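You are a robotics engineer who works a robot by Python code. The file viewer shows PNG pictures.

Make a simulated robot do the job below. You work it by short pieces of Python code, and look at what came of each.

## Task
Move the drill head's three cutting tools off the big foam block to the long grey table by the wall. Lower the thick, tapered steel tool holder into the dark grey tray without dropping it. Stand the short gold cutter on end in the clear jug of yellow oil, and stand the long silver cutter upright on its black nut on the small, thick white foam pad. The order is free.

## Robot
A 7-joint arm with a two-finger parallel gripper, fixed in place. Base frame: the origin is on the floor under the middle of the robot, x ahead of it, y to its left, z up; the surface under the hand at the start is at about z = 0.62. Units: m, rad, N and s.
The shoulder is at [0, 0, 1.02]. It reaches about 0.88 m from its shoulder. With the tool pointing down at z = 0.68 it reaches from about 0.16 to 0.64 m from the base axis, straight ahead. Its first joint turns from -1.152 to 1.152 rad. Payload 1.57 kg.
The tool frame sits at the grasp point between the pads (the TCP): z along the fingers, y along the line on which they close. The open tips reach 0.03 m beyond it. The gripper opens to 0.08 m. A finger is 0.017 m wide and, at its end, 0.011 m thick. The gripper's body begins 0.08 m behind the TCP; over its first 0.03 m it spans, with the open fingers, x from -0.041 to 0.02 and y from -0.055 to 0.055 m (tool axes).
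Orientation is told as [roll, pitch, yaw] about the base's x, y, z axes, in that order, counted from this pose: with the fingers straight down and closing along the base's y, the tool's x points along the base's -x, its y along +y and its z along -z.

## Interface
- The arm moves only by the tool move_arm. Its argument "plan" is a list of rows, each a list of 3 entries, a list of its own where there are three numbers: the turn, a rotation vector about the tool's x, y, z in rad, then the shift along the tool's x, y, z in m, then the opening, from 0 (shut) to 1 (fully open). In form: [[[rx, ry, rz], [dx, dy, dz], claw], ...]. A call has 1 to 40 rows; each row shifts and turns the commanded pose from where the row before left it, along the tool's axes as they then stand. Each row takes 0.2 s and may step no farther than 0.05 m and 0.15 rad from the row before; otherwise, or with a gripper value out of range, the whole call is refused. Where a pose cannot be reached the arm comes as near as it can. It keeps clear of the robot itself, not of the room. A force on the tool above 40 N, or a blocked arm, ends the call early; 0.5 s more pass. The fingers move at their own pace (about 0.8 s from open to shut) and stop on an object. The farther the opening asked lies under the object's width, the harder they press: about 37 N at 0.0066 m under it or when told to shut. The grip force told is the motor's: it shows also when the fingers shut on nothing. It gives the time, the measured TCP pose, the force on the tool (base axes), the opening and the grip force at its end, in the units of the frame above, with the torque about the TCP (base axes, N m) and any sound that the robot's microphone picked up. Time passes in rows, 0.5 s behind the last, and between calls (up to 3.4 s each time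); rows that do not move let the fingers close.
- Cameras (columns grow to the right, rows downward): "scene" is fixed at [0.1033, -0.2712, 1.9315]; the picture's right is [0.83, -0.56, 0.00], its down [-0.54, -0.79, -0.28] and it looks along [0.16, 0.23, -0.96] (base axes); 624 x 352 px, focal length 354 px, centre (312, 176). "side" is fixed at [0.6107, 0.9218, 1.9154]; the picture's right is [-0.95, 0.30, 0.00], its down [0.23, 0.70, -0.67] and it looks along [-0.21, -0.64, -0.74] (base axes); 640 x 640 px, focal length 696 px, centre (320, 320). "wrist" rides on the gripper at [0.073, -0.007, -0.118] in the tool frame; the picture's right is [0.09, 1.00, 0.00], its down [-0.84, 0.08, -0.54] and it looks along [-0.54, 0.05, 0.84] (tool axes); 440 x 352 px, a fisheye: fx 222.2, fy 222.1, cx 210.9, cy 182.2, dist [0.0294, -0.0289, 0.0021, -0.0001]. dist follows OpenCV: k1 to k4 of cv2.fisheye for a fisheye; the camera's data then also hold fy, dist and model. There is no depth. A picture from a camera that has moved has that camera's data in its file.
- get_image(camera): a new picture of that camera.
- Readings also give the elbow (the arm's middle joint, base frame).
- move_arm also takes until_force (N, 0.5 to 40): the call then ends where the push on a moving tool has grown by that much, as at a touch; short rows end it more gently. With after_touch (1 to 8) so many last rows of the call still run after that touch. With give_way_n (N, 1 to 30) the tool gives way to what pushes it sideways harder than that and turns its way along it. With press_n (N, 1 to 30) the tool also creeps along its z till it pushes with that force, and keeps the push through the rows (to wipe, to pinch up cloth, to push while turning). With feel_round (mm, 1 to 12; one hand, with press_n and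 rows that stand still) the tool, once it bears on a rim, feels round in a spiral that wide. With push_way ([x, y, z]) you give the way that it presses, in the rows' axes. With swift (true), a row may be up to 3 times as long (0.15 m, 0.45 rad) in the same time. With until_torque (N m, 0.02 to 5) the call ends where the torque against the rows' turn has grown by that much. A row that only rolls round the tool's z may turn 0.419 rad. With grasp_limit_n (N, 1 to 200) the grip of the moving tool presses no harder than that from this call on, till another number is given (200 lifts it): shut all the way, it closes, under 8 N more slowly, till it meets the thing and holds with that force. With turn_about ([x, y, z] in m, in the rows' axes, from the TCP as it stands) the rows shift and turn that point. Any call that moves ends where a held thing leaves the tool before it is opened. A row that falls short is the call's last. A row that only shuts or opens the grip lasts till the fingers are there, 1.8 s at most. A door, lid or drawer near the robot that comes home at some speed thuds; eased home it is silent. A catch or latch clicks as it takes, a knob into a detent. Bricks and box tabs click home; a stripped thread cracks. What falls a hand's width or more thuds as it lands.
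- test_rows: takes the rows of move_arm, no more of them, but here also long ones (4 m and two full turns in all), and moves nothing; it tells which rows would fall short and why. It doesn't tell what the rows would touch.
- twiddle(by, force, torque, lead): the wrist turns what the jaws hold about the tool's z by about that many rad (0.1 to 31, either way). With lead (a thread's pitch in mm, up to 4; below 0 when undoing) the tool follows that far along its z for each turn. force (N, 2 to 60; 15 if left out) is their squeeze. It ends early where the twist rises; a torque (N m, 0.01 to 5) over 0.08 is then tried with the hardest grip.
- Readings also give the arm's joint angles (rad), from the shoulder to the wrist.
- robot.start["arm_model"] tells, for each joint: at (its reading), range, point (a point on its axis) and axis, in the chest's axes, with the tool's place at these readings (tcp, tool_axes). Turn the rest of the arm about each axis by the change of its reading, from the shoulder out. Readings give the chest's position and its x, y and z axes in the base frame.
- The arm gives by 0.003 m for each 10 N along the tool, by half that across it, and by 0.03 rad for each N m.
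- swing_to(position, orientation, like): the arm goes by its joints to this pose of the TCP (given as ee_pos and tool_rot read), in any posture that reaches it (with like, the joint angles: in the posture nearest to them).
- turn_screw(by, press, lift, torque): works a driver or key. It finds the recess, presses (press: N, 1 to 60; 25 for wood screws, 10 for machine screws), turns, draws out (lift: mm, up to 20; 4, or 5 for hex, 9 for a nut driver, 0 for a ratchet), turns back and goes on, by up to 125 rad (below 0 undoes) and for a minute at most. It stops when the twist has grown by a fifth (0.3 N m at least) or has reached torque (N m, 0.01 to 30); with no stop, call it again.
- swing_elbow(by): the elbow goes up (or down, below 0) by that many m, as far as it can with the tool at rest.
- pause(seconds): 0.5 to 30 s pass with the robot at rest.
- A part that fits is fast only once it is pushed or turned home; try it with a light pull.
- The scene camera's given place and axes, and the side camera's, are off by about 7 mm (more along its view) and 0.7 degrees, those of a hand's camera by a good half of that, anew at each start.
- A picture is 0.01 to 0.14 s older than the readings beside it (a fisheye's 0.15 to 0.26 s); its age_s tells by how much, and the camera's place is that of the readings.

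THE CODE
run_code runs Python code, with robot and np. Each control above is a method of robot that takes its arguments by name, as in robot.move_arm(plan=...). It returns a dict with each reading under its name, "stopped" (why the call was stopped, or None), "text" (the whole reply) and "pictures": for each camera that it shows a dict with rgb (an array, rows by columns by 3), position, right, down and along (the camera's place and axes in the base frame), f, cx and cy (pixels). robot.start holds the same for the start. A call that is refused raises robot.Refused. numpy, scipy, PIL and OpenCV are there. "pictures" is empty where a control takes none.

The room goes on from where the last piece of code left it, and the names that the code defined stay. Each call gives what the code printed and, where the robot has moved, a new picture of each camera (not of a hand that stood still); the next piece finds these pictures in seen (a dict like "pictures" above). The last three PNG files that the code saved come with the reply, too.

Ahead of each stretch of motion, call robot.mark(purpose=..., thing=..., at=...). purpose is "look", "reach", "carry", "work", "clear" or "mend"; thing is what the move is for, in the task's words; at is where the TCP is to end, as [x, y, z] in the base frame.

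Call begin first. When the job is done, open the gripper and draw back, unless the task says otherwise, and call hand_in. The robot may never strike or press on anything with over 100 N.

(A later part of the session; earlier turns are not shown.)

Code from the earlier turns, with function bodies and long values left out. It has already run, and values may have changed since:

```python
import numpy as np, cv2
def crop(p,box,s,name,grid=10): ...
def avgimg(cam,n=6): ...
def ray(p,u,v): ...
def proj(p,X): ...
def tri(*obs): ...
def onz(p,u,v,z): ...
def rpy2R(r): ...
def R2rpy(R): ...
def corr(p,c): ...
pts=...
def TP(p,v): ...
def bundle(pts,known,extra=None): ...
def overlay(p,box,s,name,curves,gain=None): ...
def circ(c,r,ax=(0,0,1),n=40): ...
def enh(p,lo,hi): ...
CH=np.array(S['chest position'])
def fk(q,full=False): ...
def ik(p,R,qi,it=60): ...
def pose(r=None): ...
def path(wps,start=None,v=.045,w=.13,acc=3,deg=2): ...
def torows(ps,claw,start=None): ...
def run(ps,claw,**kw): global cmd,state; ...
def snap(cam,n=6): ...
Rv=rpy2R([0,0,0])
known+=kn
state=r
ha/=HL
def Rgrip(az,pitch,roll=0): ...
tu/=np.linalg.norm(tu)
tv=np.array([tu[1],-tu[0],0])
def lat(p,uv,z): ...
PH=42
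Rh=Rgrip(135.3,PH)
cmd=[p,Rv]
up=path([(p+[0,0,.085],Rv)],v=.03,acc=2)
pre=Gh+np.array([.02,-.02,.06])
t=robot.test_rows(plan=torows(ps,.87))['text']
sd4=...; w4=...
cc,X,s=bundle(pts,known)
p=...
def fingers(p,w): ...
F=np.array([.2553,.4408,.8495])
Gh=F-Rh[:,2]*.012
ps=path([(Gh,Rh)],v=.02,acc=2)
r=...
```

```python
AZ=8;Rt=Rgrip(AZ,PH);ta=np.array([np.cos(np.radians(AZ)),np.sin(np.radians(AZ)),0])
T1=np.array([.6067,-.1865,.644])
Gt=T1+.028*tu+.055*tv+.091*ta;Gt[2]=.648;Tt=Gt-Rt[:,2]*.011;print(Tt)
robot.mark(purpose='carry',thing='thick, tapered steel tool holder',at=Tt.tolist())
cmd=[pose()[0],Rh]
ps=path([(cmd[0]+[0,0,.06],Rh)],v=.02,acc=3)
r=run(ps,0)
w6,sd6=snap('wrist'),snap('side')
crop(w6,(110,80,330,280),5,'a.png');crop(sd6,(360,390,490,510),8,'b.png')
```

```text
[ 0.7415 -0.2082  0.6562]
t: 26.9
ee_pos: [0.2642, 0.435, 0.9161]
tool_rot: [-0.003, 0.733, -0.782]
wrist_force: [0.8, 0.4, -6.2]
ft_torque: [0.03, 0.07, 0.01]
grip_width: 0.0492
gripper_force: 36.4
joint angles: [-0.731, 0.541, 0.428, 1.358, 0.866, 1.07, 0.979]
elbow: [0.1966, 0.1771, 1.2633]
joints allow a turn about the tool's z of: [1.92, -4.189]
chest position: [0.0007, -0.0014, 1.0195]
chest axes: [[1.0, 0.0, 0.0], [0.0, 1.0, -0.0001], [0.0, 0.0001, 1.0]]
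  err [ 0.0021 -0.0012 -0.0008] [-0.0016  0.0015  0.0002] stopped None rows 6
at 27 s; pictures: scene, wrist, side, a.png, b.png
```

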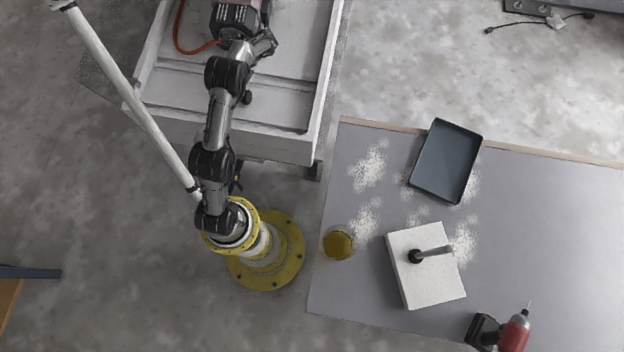

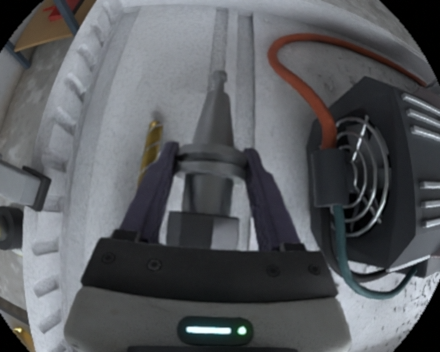

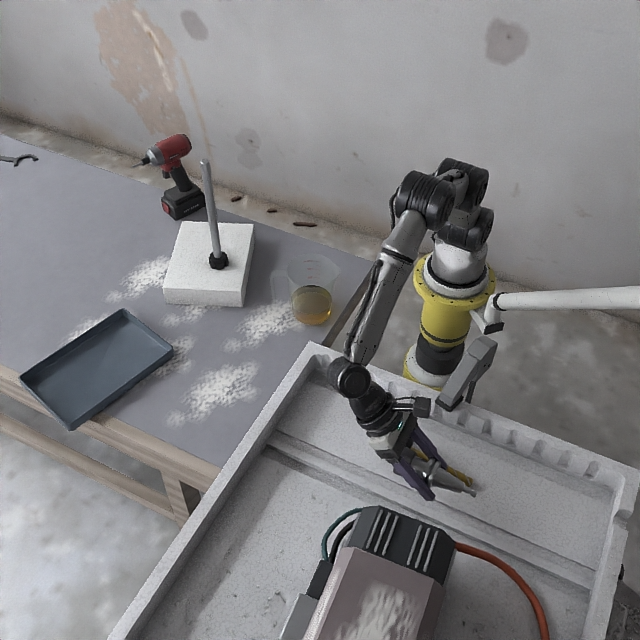

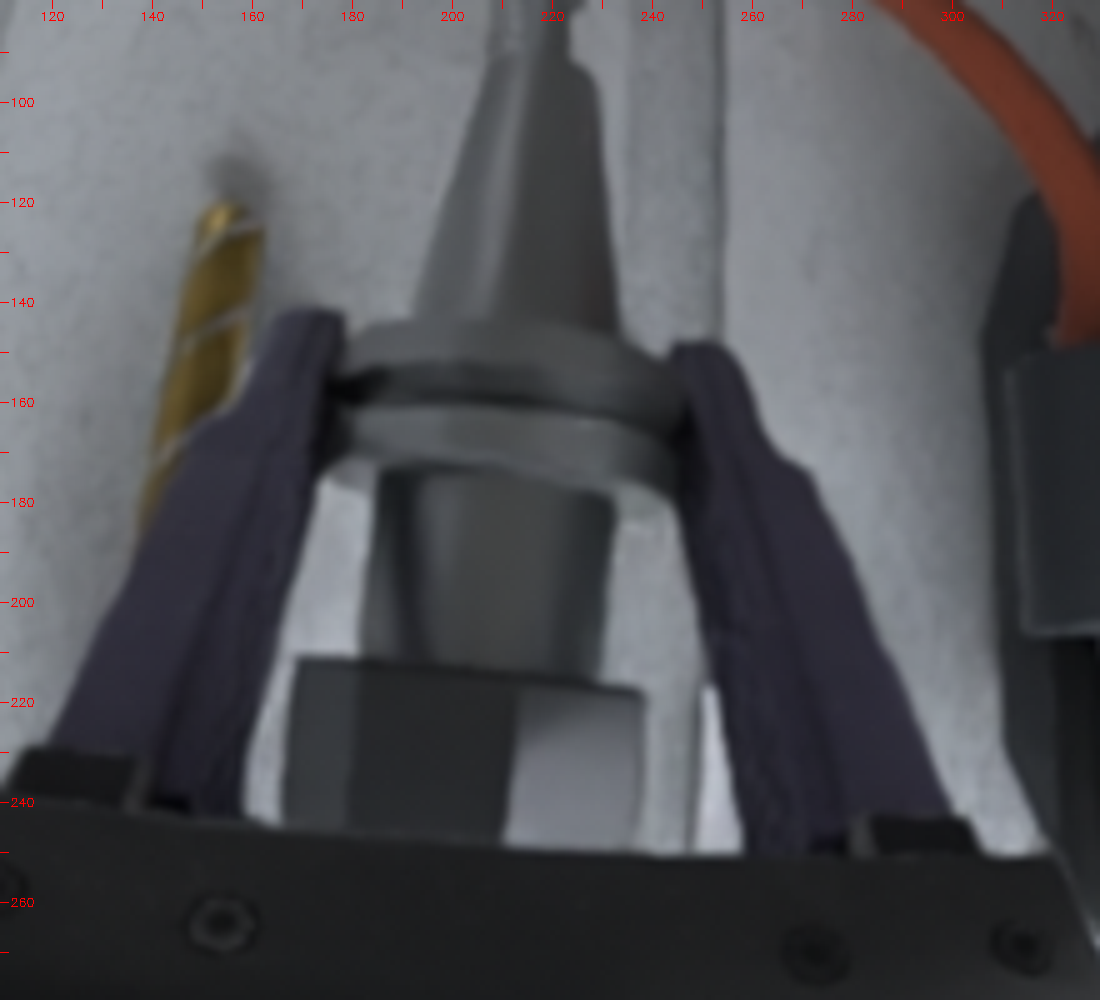

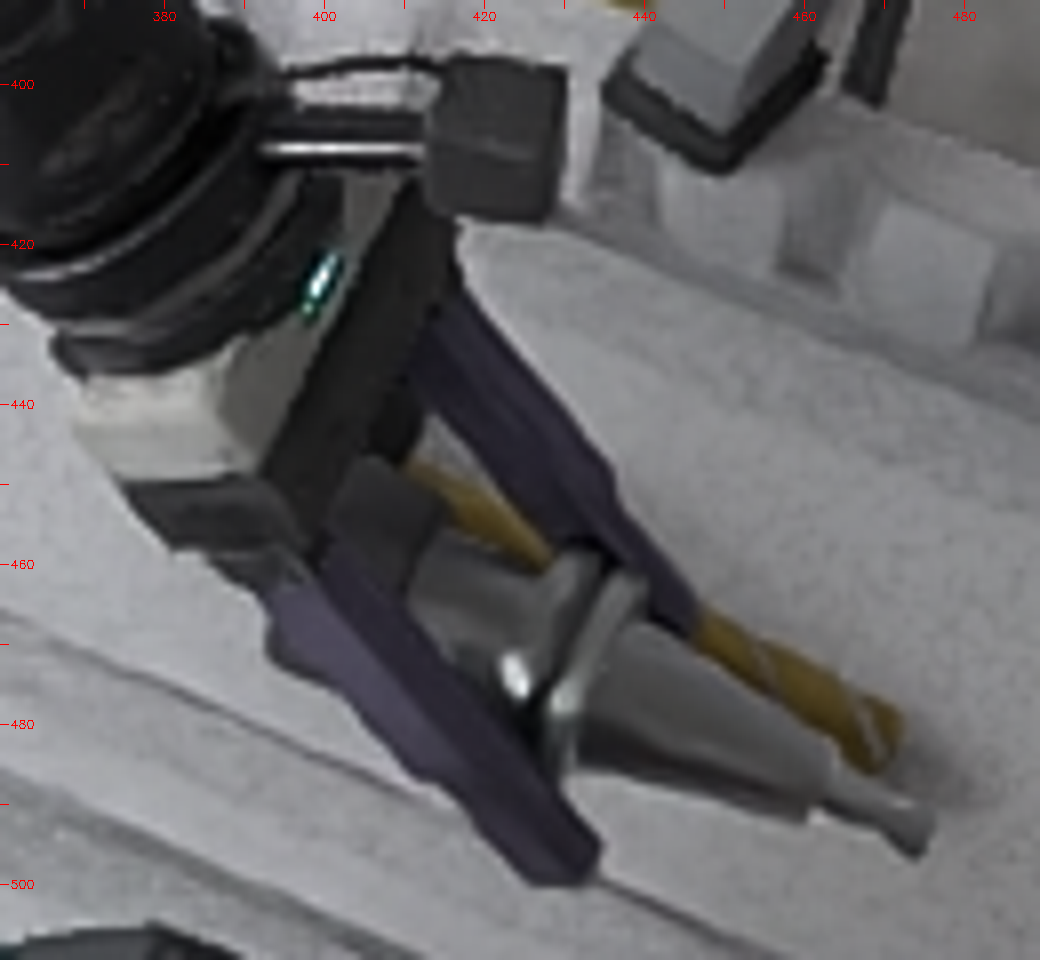

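```python
def boxd(P,c,ex,half):
    ex=np.array(ex,float);ex/=np.linalg.norm(ex);M=np.array([ex,np.cross([0,0,1],ex),[0,0,1]])
    d=np.abs((P-c)@M.T)-half
    return np.linalg.norm(np.maximum(d,0),axis=1)+np.minimum(d.max(1),0)
ba=np.array([-.707,.707,0]);bb=np.array([.707,.707,0]);bc=np.array([.35,.076,0])
OBS={'block':lambda P:boxd(P,bc+.32*ba+.45*bb+[0,0,.6],ba,[.32,.45,.273]),
'motor':lambda P:boxd(P,np.array([.255,.441,.9])+.33*bb+0.0*ba,ba,[.1,.23,.085]),
'clamp':lambda P:boxd(P,np.array([.115,.27,.88]),[.85,.53,0],[.07,.025,.09]),
'silver':lambda P:boxd(P,np.array([.447,-.404,.835]),[1,0,0],[.02,.02,.16]),
'jug':lambda P:boxd(P,np.array([.268,-.23,.69]),[.95,-.3,0],[.09,.06,.072]),
'pad':lambda P:boxd(P,np.array([.462,-.447,.647]),[.93,-.37,0],[.1,.13,.03]),
'tray':lambda P:boxd(P,np.array([.785,-.198,.63]),tu,[.15,.1,.015]),
'table':lambda P:P[:,2]-.618}
HAND=np.array([[0,s_*.04,z,.012] for s_ in(1,-1) for z in(.02,0,-.03,-.06)]+[[-.01,y,-.10,.033] for y in(-.03,0,.03)]+[[0,0,-.14,.045],[0,0,-.18,.045],[0,0,-.221,.045],[.078,-.007,-.125,.028]])
def check(ps,held=None,verbose=False):
    q=np.array(state['joint angles']);mn={k:(9,0) for k in OBS};H=HAND if held is None else np.vstack([HAND,held])
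    for i,(p,R) in enumerate(ps):
        q,e=ik(p,R,q);_,_,J,_=fk(q,True)
        A=np.vstack([np.linspace(J[a],J[b],5) for a,b in[(1,2),(2,3),(3,5)]])
        Pn=np.vstack([p+H[:,:3]@R.T,A]);rr=np.r_[H[:,3],[.055]*len(A)]
        for k,f in OBS.items():
            d=(f(Pn)-rr).min()
            if d<mn[k][0]:mn[k]=(round(float(d),3),i)
        if verbose or e>1e-3: print(i,p,q.round(2),round(e,4))
    print(mn);return mn
hl=Rh.T@ha
held=np.array([[*(np.array([0,0,.011])+hl*s_),r_] for s_,r_ in[(-.085,.01),(-.045,.028),(0,.027),(.04,.015),(.075,.01)]])
ps=path([([.29,.405,.98],Rh),([.46,.22,.985],Rgrip(103,PH)),([.66,0,.93],Rgrip(48,PH)),([Tt[0]-.005,Tt[1]+.005,.79],Rt),(Tt+[0,0,.035],Rt)],v=.035,w=.11,acc=4)
mn=check(ps,held,True)
t=robot.test_rows(plan=torows(ps,0))['text'];print(t,len(ps))
if t.startswith('every') and min(mn[k][0] for k in('motor','silver','jug','pad'))>.02:
    run(ps,0)
    w7,sd7,sc7=snap('wrist'),snap('side'),snap('scene')
    crop(w7,(0,0,440,352),3,'a.png');crop(sd7,(0,240,220,440),5,'b.png');crop(sc7,(380,100,500,220),8,'c.png')
```

```text
0 [0.2654 0.4325 0.9238] [-0.73  0.53  0.42  1.36  0.86  1.08  0.99] 0.0001
1 [0.2731 0.424  0.9363] [-0.71  0.52  0.41  1.36  0.84  1.11  1.  ] 0.0
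2 [0.2866 0.4091 0.9518] [-0.66  0.49  0.39  1.37  0.82  1.14  1.02] 0.0
3 [0.3072 0.3865 0.9665] [-0.6   0.47  0.38  1.38  0.81  1.17  1.03] 0.0
4 [0.3293 0.3623 0.9756] [-0.53  0.45  0.38  1.39  0.8   1.18  1.04] 0.0
5 [0.352  0.3376 0.9806] [-0.46  0.44  0.37  1.39  0.8   1.19  1.04] 0.0
6 [0.3749 0.3126 0.9825] [-0.39  0.44  0.37  1.39  0.8   1.19  1.05] 0.0
7 [0.3979 0.2876 0.9826] [-0.33  0.44  0.37  1.39  0.8   1.18  1.06] 0.0
8 [0.4208 0.2626 0.9817] [-0.26  0.45  0.37  1.38  0.81  1.17  1.07] 0.0
9 [0.4437 0.2375 0.9799] [-0.2   0.46  0.36  1.36  0.81  1.16  1.09] 0.0
10 [0.4666 0.2126 0.9771] [-0.14  0.48  0.36  1.35  0.82  1.15  1.11] 0.0
11 [0.4893 0.1876 0.9735] [-0.08  0.5   0.36  1.33  0.84  1.12  1.14] 0.0
12 [0.512  0.1627 0.9691] [-0.03  0.52  0.35  1.3   0.85  1.1   1.17] 0.0
13 [0.5346 0.1379 0.964 ] [0.01 0.55 0.34 1.28 0.86 1.06 1.21] 0.0
14 [0.5569 0.1134 0.9583] [0.06 0.58 0.34 1.25 0.88 1.02 1.25] 0.0
15 [0.5785 0.0891 0.9519] [0.09 0.62 0.33 1.22 0.89 0.98 1.3 ] 0.0
16 [0.5993 0.0641 0.9441] [0.13 0.65 0.32 1.19 0.91 0.94 1.35] 0.0
17 [0.6192 0.0384 0.9347] [0.16 0.69 0.31 1.15 0.92 0.89 1.4 ] 0.0
18 [0.6379 0.0121 0.9239] [0.19 0.74 0.3  1.12 0.92 0.84 1.45] 0.0
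19 [ 0.655  -0.0144  0.9115] [0.21 0.78 0.29 1.08 0.93 0.79 1.51] 0.0
20 [ 0.6705 -0.0412  0.8974] [0.24 0.83 0.28 1.04 0.93 0.74 1.56] 0.0
21 [ 0.6841 -0.0681  0.8818] [0.26 0.89 0.27 1.   0.93 0.69 1.61] 0.0
22 [ 0.6957 -0.095   0.8645] [0.28 0.95 0.26 0.96 0.93 0.64 1.67] 0.0
23 [ 0.7057 -0.1212  0.8455] [0.31 1.01 0.24 0.91 0.92 0.59 1.73] 0.0
24 [ 0.715  -0.1457  0.8238] [0.32 1.09 0.22 0.86 0.91 0.55 1.79] 0.0
25 [ 0.7235 -0.1675  0.7993] [0.34 1.18 0.19 0.79 0.88 0.51 1.86] 0.0
26 [ 0.7309 -0.1856  0.7715] [0.35 1.28 0.15 0.72 0.85 0.49 1.93] 0.0001
27 [ 0.7366 -0.199   0.7409] [0.36 1.4  0.1  0.63 0.8  0.48 2.  ] 0.0
28 [ 0.7396 -0.2052  0.7164] [0.36 1.51 0.05 0.55 0.76 0.49 2.05] 0.0001
29 [ 0.741  -0.2076  0.6996] [0.36 1.59 0.01 0.48 0.73 0.5  2.08] 0.0001
30 [ 0.7415 -0.2082  0.6912] [ 0.37  1.63 -0.01  0.44  0.71  0.52  2.11] 0.0
{'block': (0.015, 0), 'motor': (0.036, 0), 'clamp': (0.095, 1), 'silver': (0.136, 30), 'jug': (0.125, 30), 'pad': (0.124, 30), 'tray': (0.01, 30), 'table': (0.037, 30)}
every row is in reach 31
t: 33.6
ee_pos: [0.7419, -0.2101, 0.6927]
tool_rot: [-0.002, 0.734, -3.0]
wrist_force: [-0.5, 0.1, -6.3]
ft_torque: [0.03, -0.08, 0.02]
grip_width: 0.0492
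gripper_force: 36.9
joint angles: [0.372, 1.66, -0.028, 0.414, 0.703, 0.538, 2.119]
elbow: [0.3426, -0.1312, 0.9632]
joints allow a turn about the tool's z of: [0.873, -5.236]
chest position: [0.0008, -0.0015, 1.0195]
chest axes: [[1.0, 0.0, -0.0001], [0.0, 1.0, 0.0], [0.0001, 0.0, 1.0]]
  err [ 0.0004 -0.0019  0.0015] [ 0.0016 -0.0007  0.0033] stopped None rows 31
at 34 s; pictures: scene, wrist, side, a.png, b.png, c.png
```

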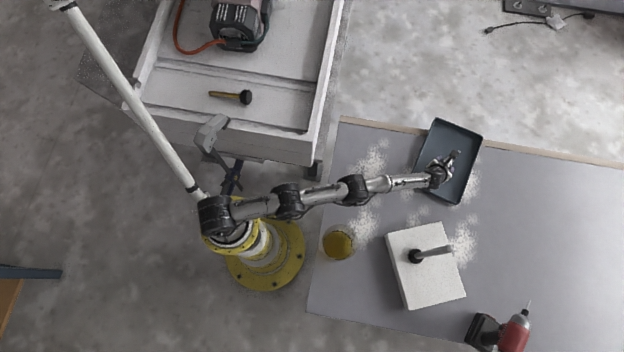

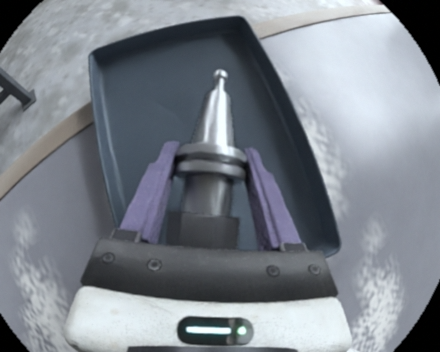

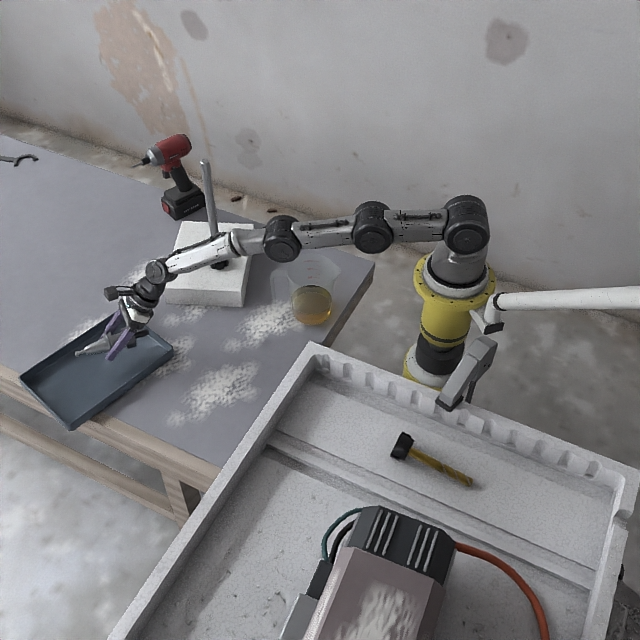

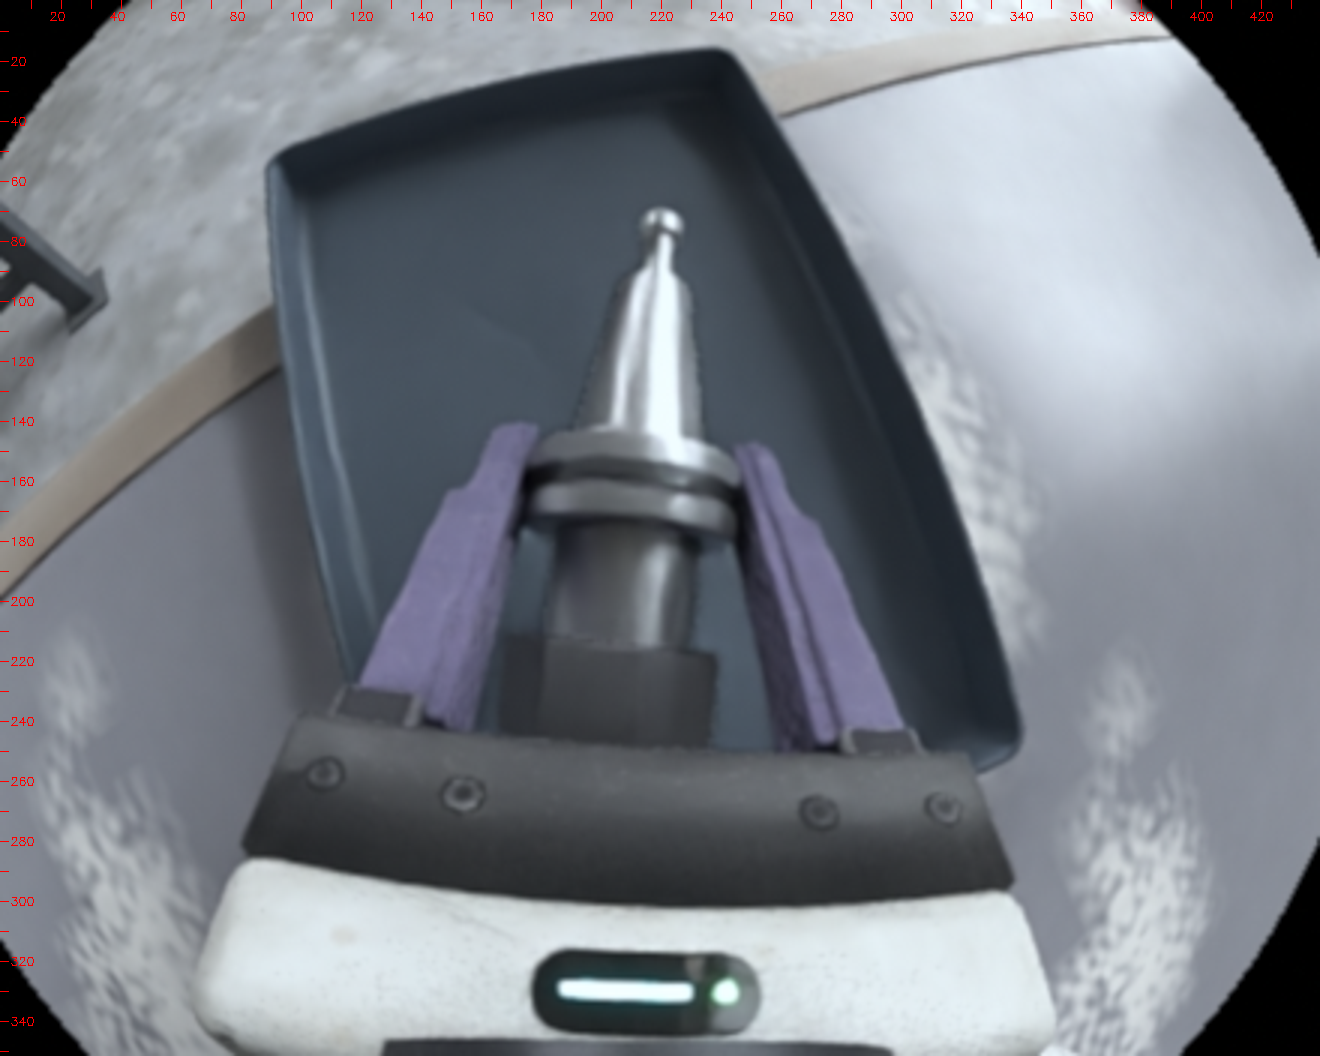

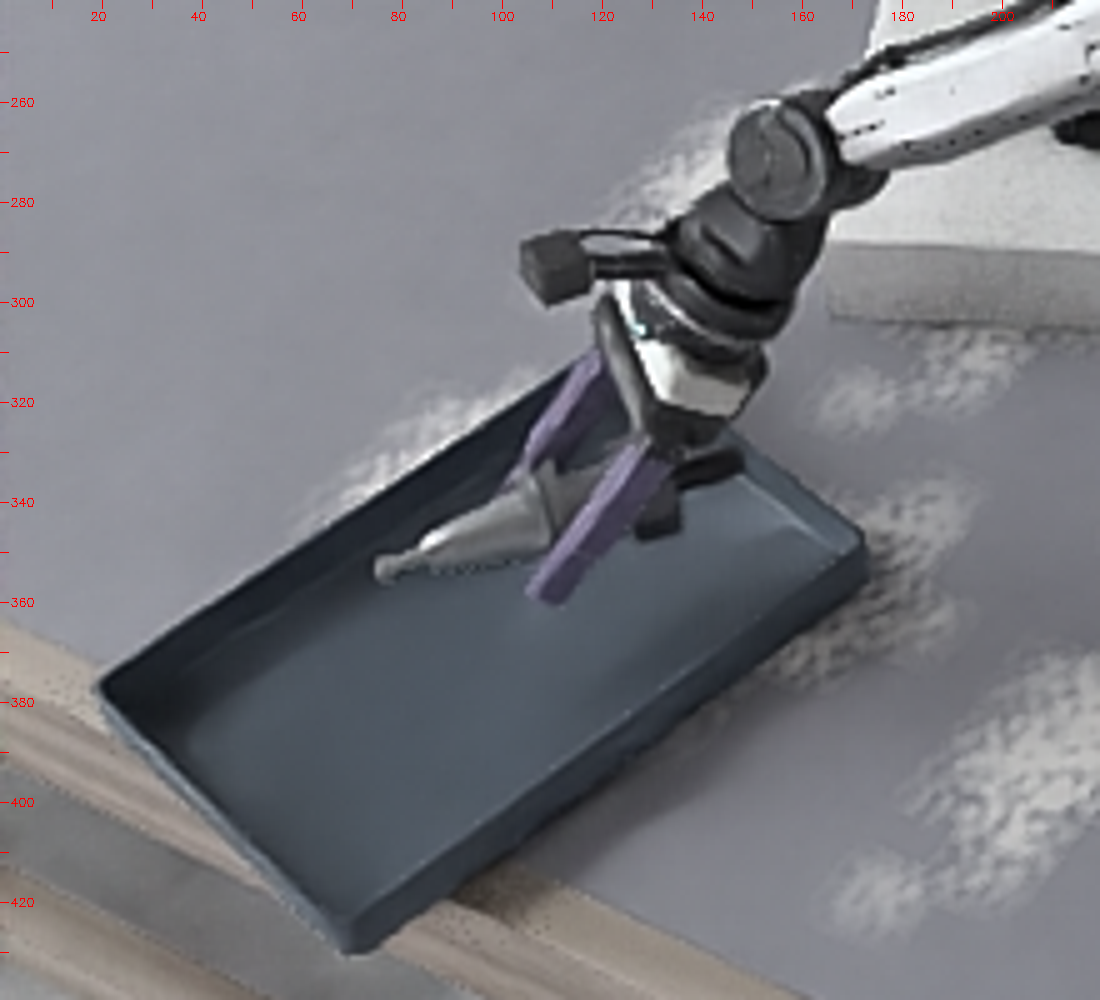

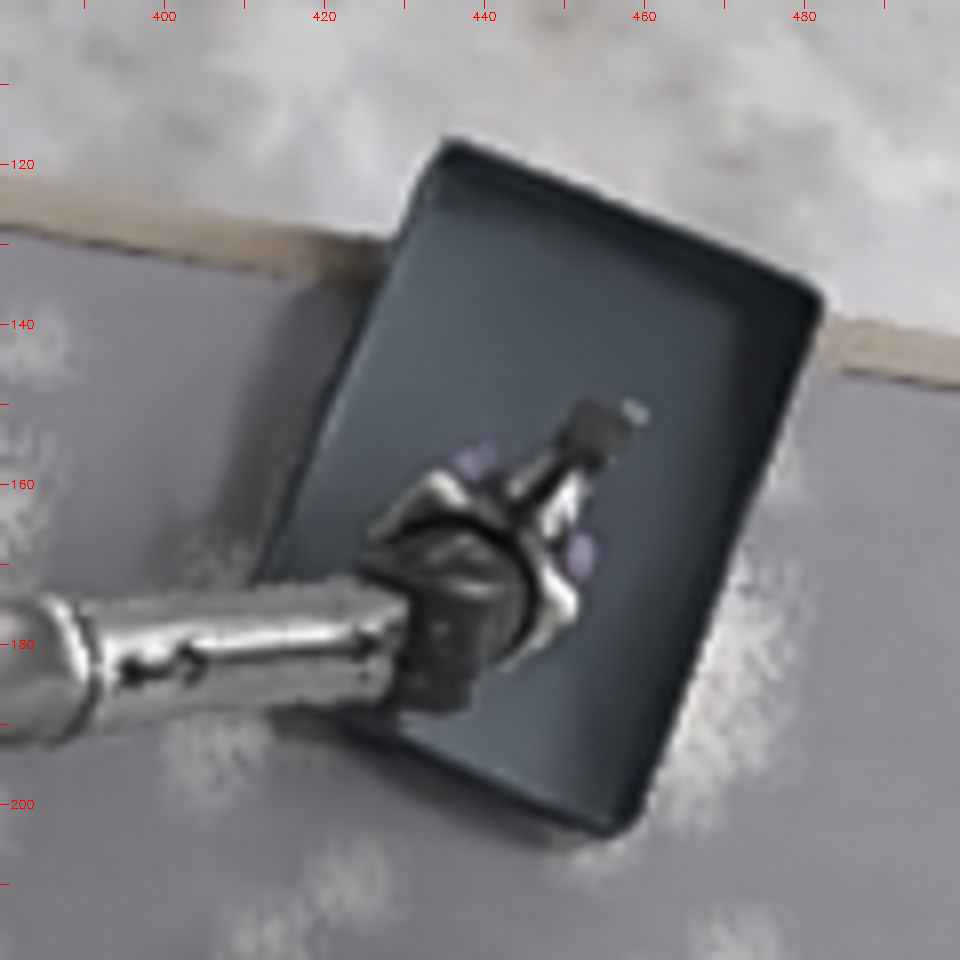

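```python
st=onz(corr(sd7,cc),148,331.5,.6845);print('stub in tray coords',(st-T1)@tu,(st-T1)@tv)
cmd=[pose()[0],Rt];p=cmd[0].copy()
ps=[(p-[0,0,d],Rt) for d in np.r_[.005,.01,.015,.02,.025,.029,np.arange(.032,.048,.0015)]]
t=robot.test_rows(plan=torows(ps,0))['text'];print(t)
if t.startswith('every') and (st-T1)@tu>.012: r=run(ps,0,until_force=6)
```

```text
stub in tray coords 0.02907871978386478 0.05108422511628679
would fall short: row 5, 16 (row 5: the arm is stretched; short by 0.004 m and 0.0 rad; no clear posture reaches the last pose from here)
at 34 s; pictures: scene, wrist, side
```

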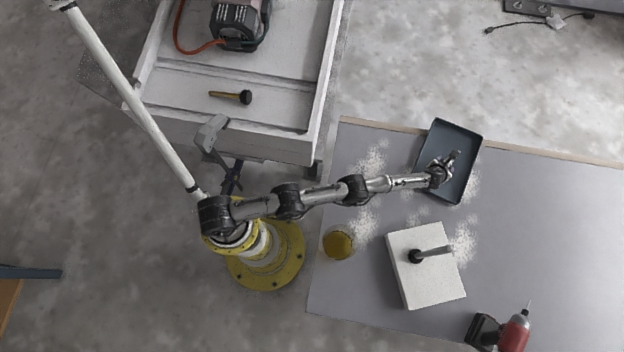

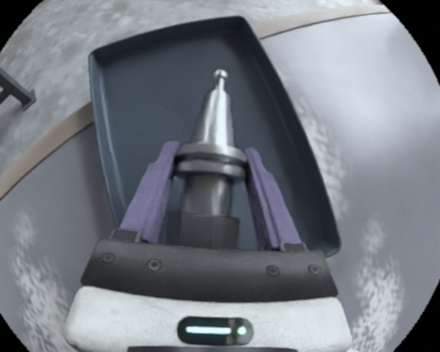

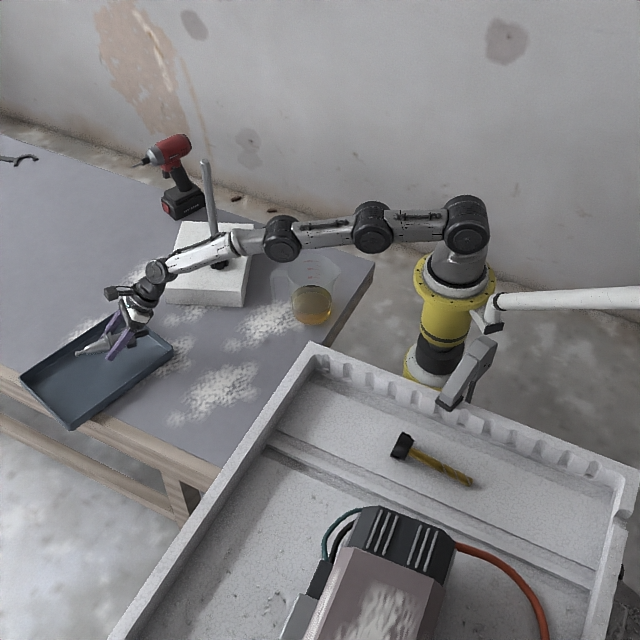

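```python
Rt=Rgrip(0,PH);pe=np.array([.731,-.211,.666])
stub=pe+Rt@(np.array([0,0,.011])-hl*.091);print((stub-T1)@tu,(stub-T1)@tv,np.linalg.norm(pe-[0,0,.015]-Rt[:,2]*.221-CH))
ps=path([(pe,Rt)],v=.005,w=.05,acc=1)+[(pe-[0,0,d],Rt) for d in np.arange(.002,.021,.0015)]
t=robot.test_rows(plan=torows(ps,0))['text'];print(t)
if t.startswith('every'): r=run(ps,0,until_force=6)
```

```text
0.022692876829921778 0.041723631442913904 0.6517898296955592
every row is in reach
t: 37.7
ee_pos: [0.7316, -0.2084, 0.6537]
tool_rot: [-0.001, 0.736, 3.139]
wrist_force: [-0.3, 0.1, -4.5]
ft_torque: [-0.05, -0.03, -0.01]
grip_width: 0.0492
gripper_force: 36.5
joint angles: [0.344, 1.63, 0.049, 0.504, 0.745, 0.339, 2.168]
elbow: [0.3427, -0.1214, 0.9601]
joints allow a turn about the tool's z of: [0.873, -5.411]
chest position: [0.0008, -0.0015, 1.0195]
chest axes: [[1.0, 0.0, -0.0001], [0.0, 1.0, 0.0], [0.0001, 0.0, 1.0]]
stopped in row 18: the force on the tool changed by as much as was asked; the commanded pose now lies on the row's line, as far along as the tool got
  err [0.0006 0.0026 0.0077] [ 0.0007 -0.003  -0.0019] stopped stopped in row 18: the force on the tool changed by as much as was asked; the commanded pose now lies on the row's line, as far along as the tool got rows 19
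at 38 s; pictures: scene, wrist, side
```

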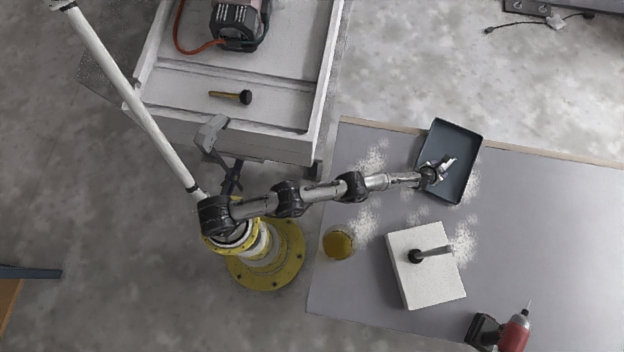

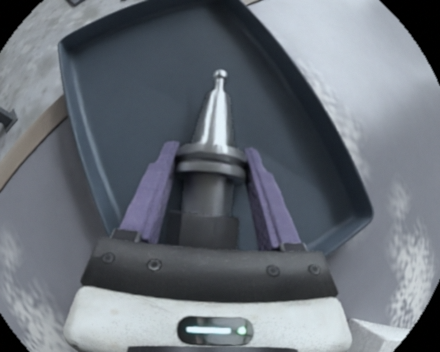

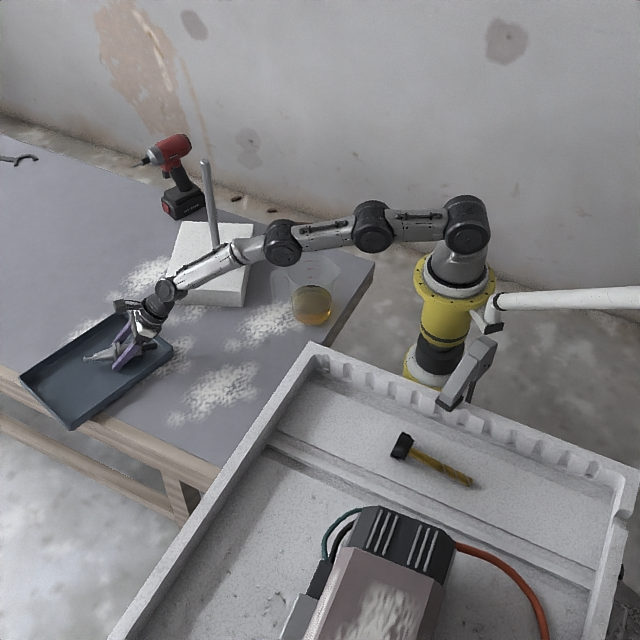

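```python
gt=np.array([.1703,.4425,.833]);gn=np.array([.2637,.3453,.8505])
ga=(gn-gt)/np.linalg.norm(gn-gt);GL=np.linalg.norm(gn-gt)+.012;gaz=np.degrees(np.arctan2(-ga[1],-ga[0]));gp=np.degrees(np.arcsin(ga[2]));print(ga,GL,gaz,gp)
p=pose()[0];cmd=[p,Rt]
back=[(p+[-.04,0,.1],Rt),(np.array([.5,.15,1.0]),Rgrip(75,20))]
for pt in(-50,-30,-15,0):
    R_=Rgrip(gaz,pt);C=gt+ga*(.025 if pt else .055)
    print(pt,robot.test_rows(plan=torows(back+[(C-R_[:,2]*.02+[0,0,.1],R_),(C-R_[:,2]*.02,R_)],.5))['text'])
SG=.055;Rg=Rgrip(gaz,0);Cg=gt+ga*SG;Tg=Cg-Rg[:,2]*.02
SP=np.array([.53,.04,.618]);Rs=Rgrip(70,90+gp);Ts=SP+[0,0,GL-SG]-Rs[:,2]*.02
print(Tg,Ts,Rs@Rg.T@ga)
Rj=Rgrip(70,0);JP=np.array([.253,-.225,.621])
seq=back+[(Tg+[0,0,.1],Rg),(Tg,Rg),(Tg+[0.02,-.02,.14],Rg),(np.array([.52,.1,.98]),Rgrip(90,60)),(Ts+[0,0,.1],Rs),(Ts-[0,0,.005],Rs),(SP+[0,0,.14],Rj),(SP+[0,0,.3],Rj),(JP+[0,0,.32],Rj),(JP+[0,0,.13],Rj)]
print(robot.test_rows(plan=torows(seq,.5))['text'])
allp=[];st=cmd
for w in seq: allp+=path([w],start=st);st=w;print(len(allp),end=' ')
check(allp)
```

```text
[ 0.6871 -0.7151  0.1287] 0.14793252002372353 133.85784301339118 7.396807943517731
-50 would fall short: row 3, 4 (row 3: joint 1 at its end (1 is at the shoulder); short by 0.14 m and 0.489 rad; no clear posture reaches the last pose from here)
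-30 would fall short: row 3, 4 (row 3: joint 1 at its end (1 is at the shoulder); short by 0.102 m and 0.314 rad; no clear posture reaches the last pose from here)
-15 would fall short: row 3, 4 (row 3: joint 1 at its end (1 is at the shoulder); short by 0.066 m and 0.192 rad; no clear posture reaches the last pose from here; it does with the tool turned by [0.017, 0.506, -0.105] rad about the base axes)
0 every row is in reach
[0.2081 0.4032 0.8601] [0.5232 0.0214 0.7084] [-0.  0. -1.]
every row is in reach
5 18 29 34 40 52 60 65 81 87 98 105 {'block': (-0.045, 33), 'motor': (0.097, 31), 'clamp': (0.024, 34), 'silver': (0.137, 4), 'jug': (-0.043, 104), 'pad': (0.054, 64), 'tray': (-0.007, 0), 'table': (0.002, 64)}
at 38 s; pictures: scene, wrist, side
```

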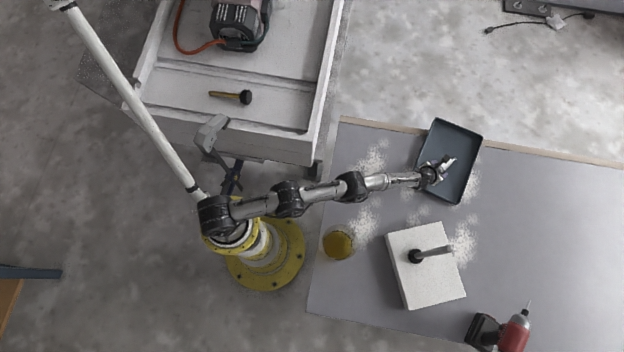

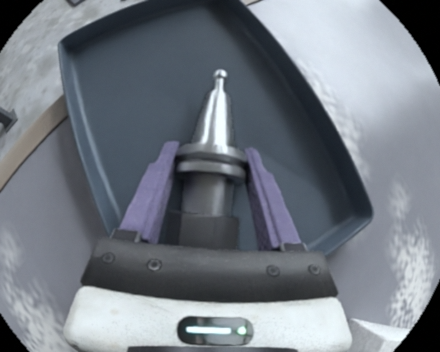

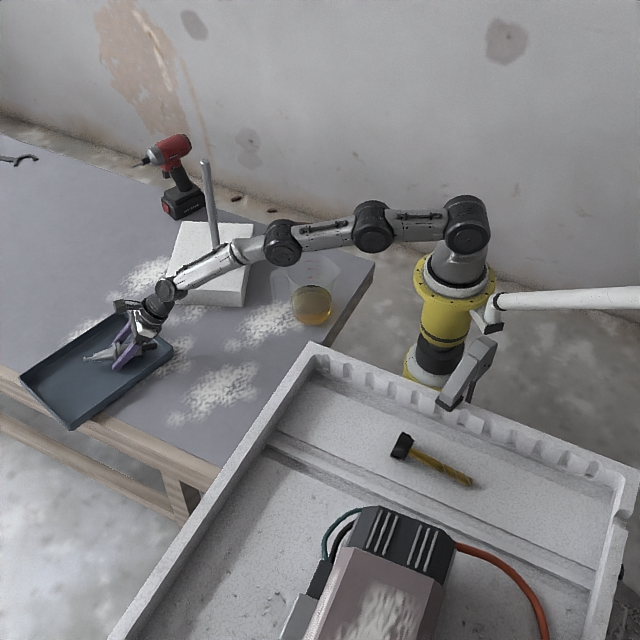

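```python
SG=.053;Cg=gt+ga*SG;Tg=Cg-Rg[:,2]*.02
p=pose()[0];cmd=[p,Rt]
robot.mark(purpose='clear',thing='thick, tapered steel tool holder',at=(p+[-.02,0,.07]).tolist())
up=path([(p+[-.02,0,.07],Rt)],v=.03,acc=2)
run([(p,Rt)]*4+up,[.63,.68,.78,.9]+[.9]*len(up))
ps=path([([.685,-.18,.83],Rgrip(12,38)),([.56,.04,.97],Rgrip(60,24)),([.36,.28,1.02],Rgrip(110,7)),(Tg+[.01,-.008,.13],Rg),(Tg+[0,0,.05],Rg)])
mn=check(ps)
t=robot.test_rows(plan=torows(ps,.5))['text'];print(t)
if t.startswith('every') and not state['stopped'] and min(mn[k][0] for k in('motor','silver','jug','pad','clamp'))>.02:
    robot.mark(purpose='reach',thing='short gold cutter',at=Tg.tolist())
    run(ps,np.r_[np.linspace(.9,.5,6),[.5]*(len(ps)-6)])
    w8,sd8=snap('wrist',8),snap('side',8)
    def gmodel(gt,ga): return [circ(gt+ga*s_,r_,ga) for s_,r_ in[(0,.0075),(SG,.0075),(GL-.024,.025),(GL,.025)]]
    overlay(corr(w8,cc),(110,40,330,260),5,'a.png',gmodel(gt,ga))
    overlay(corr(sd8,cc),(380,400,500,510),9,'b.png',gmodel(gt,ga)+fingers(w8,state['grip_width']))
    crop(sd8,(0,280,200,450),5,'c.png')
```

```text
t: 40.4
ee_pos: [0.7106, -0.2096, 0.7242]
tool_rot: [0.0, 0.737, 3.139]
wrist_force: [0.8, 0.1, -0.2]
ft_torque: [0.01, 0.01, -0.02]
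grip_width: 0.0721
gripper_force: 0.0
joint angles: [0.358, 1.239, 0.325, 0.71, 0.983, 0.286, 1.913]
elbow: [0.3358, -0.1279, 1.0542]
joints allow a turn about the tool's z of: [1.222, -5.411]
chest position: [0.0007, -0.0015, 1.0195]
chest axes: [[1.0, 0.0, 0.0], [0.0, 1.0, 0.0], [0.0, 0.0, 1.0]]
  err [-0.001  -0.0012  0.0005] [-0.     -0.004  -0.0026] stopped None rows 8
{'block': (0.005, 23), 'motor': (0.099, 18), 'clamp': (0.037, 23), 'silver': (0.144, 1), 'jug': (0.171, 0), 'pad': (0.15, 0), 'tray': (0.065, 0), 'table': (0.092, 0)}
every row is in reach
t: 45.7
ee_pos: [0.2078, 0.4026, 0.9072]
tool_rot: [0.002, -0.003, -0.811]
wrist_force: [-0.2, -0.3, 0.5]
ft_torque: [0.0, 0.02, -0.01]
grip_width: 0.0402
gripper_force: 0.0
joint angles: [-1.096, 0.377, 0.408, 1.522, -0.002, 0.836, 1.908]
elbow: [0.1012, 0.1967, 1.2985]
joints allow a turn about the tool's z of: [1.047, -4.887]
chest position: [0.0007, -0.0015, 1.0195]
chest axes: [[1.0, 0.0, 0.0], [0.0, 1.0, 0.0], [0.0, 0.0, 1.0]]
  err [ 0.0011 -0.002  -0.0026] [-0.0008 -0.0035 -0.0057] stopped None rows 24
at 46 s; pictures: scene, wrist, side, a.png, b.png, c.png
```

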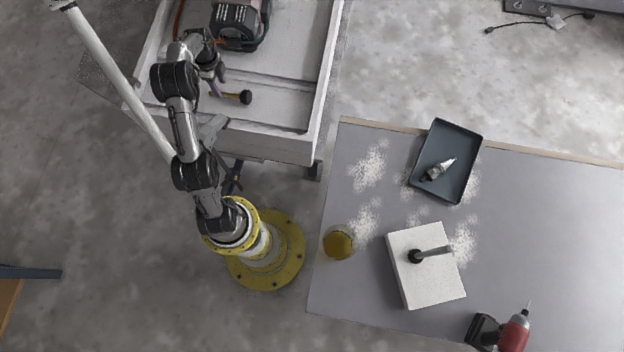

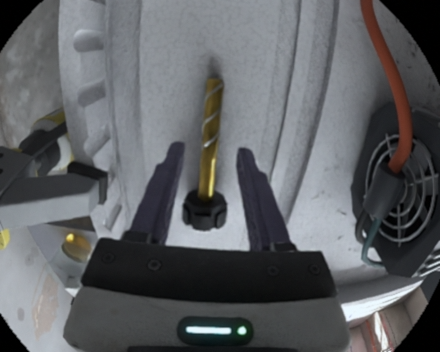

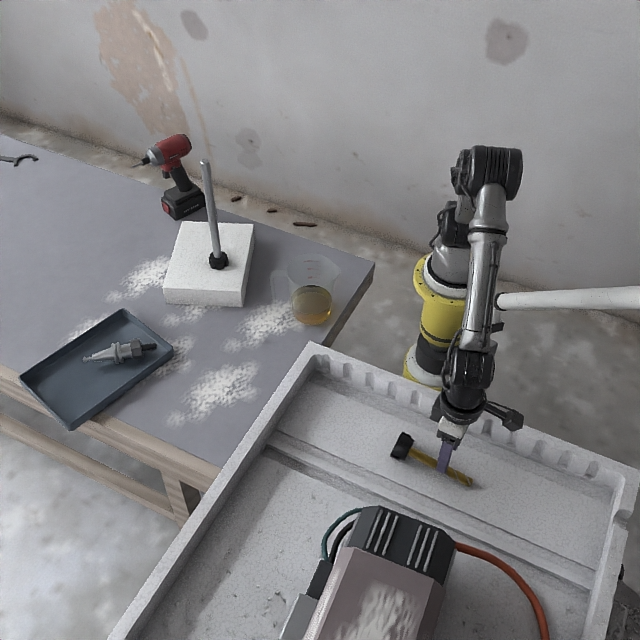

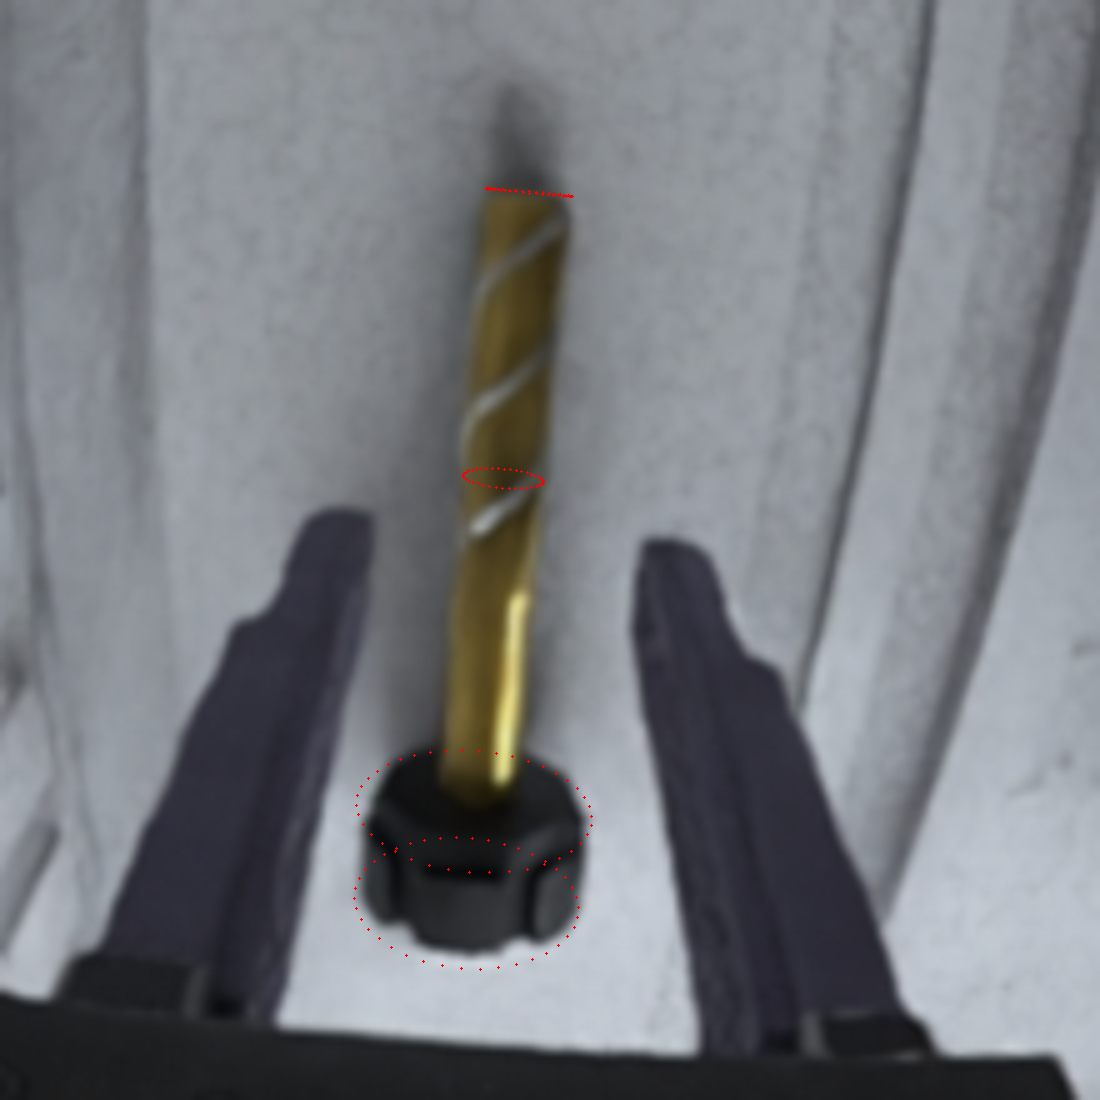

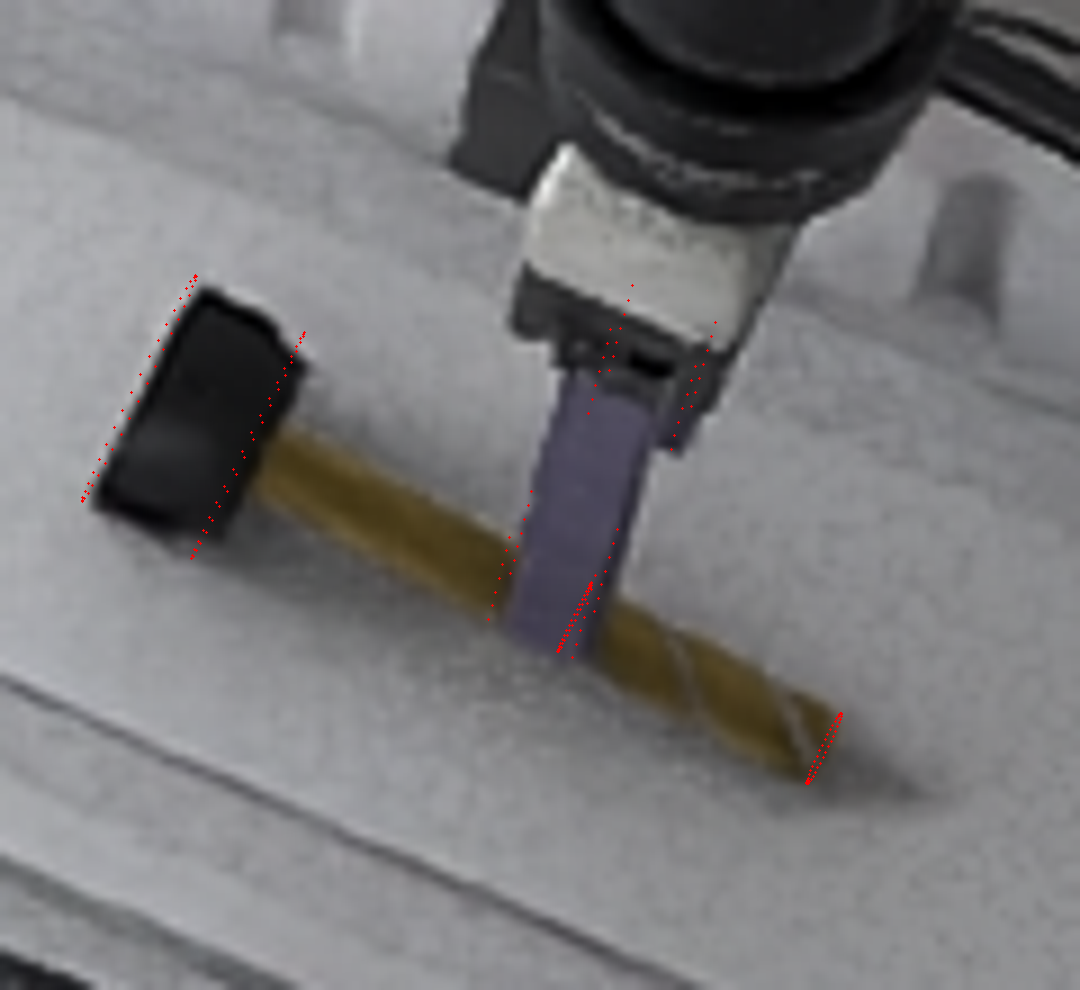

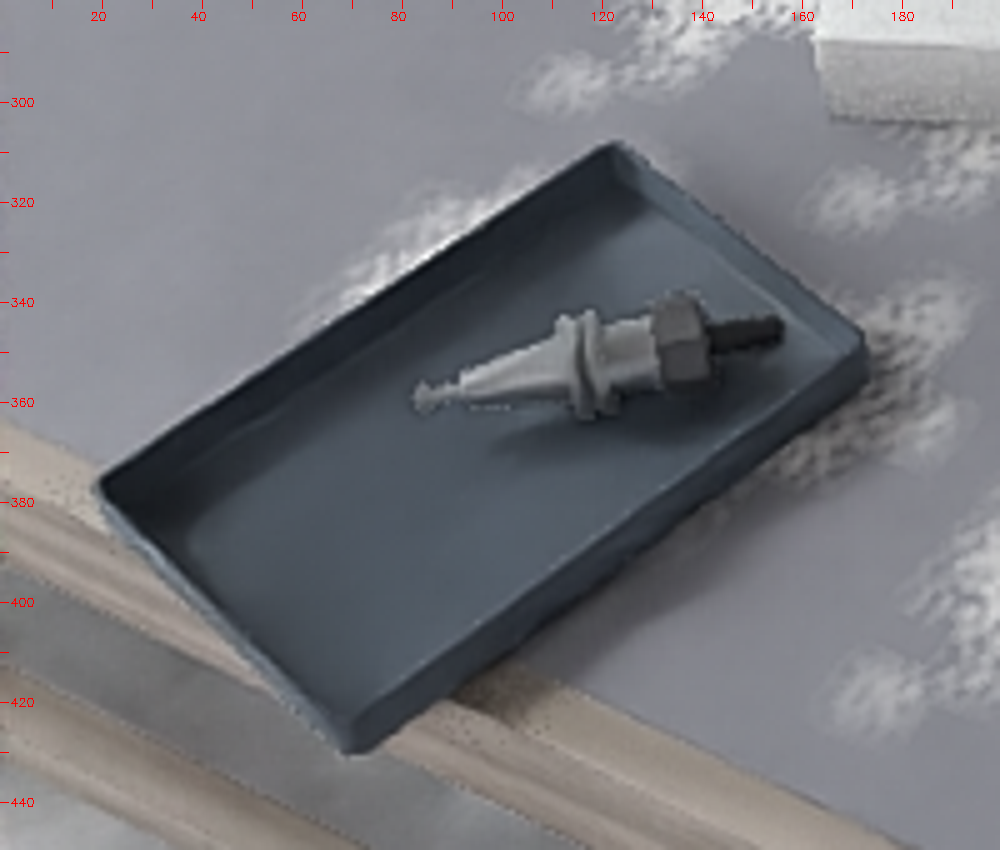

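```python
Tg=np.array([.2062,.4043,.8585])
ps=path([(Tg,Rg)],v=.017,acc=2)
r=run(ps,.45)
if not r['stopped']:
    r=run([tuple(cmd)]*3,[.25,0,0])
    w9,sd9=snap('wrist',8),snap('side',8)
    overlay(corr(w9,cc),(110,40,330,260),5,'a.png',gmodel(gt,ga))
    crop(sd9,(380,400,500,510),9,'b.png')
```

```text
t: 47.0
ee_pos: [0.2072, 0.4026, 0.8588]
tool_rot: [0.002, -0.003, -0.811]
wrist_force: [0.1, -0.3, 3.6]
ft_torque: [-0.01, 0.06, -0.05]
grip_width: 0.0364
gripper_force: 0.0
joint angles: [-1.098, 0.438, 0.464, 1.524, -0.002, 0.716, 1.909]
elbow: [0.1101, 0.214, 1.2791]
joints allow a turn about the tool's z of: [1.047, -4.887]
chest position: [0.0007, -0.0015, 1.0195]
chest axes: [[1.0, 0.0, 0.0], [0.0, 1.0, 0.0], [0.0, 0.0, 1.0]]
  err [ 0.001  -0.0017  0.0003] [-0.0008 -0.0035 -0.0057] stopped None rows 5
t: 49.0
ee_pos: [0.2069, 0.4041, 0.8573]
tool_rot: [-0.002, 0.001, -0.809]
wrist_force: [1.3, 1.2, 0.1]
mean force: [-0.34, -0.56, 3.66]
ft_torque: [0.07, 0.1, 0.0]
grip_width: 0.0149
gripper_force: 36.7
joint angles: [-1.096, 0.44, 0.466, 1.524, 0.002, 0.714, 1.904]
elbow: [0.1101, 0.214, 1.2791]
joints allow a turn about the tool's z of: [1.047, -4.887]
chest position: [0.0007, -0.0015, 1.0195]
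chest axes: [[1.0, 0.0, 0.0], [0.0, 1.0, 0.0], [0.0, 0.0, 1.0]]
  err [ 0.0007 -0.0002 -0.0012] [-0.0007  0.0021 -0.0037] stopped None rows 3
at 49 s; pictures: scene, wrist, side, a.png, b.png
```

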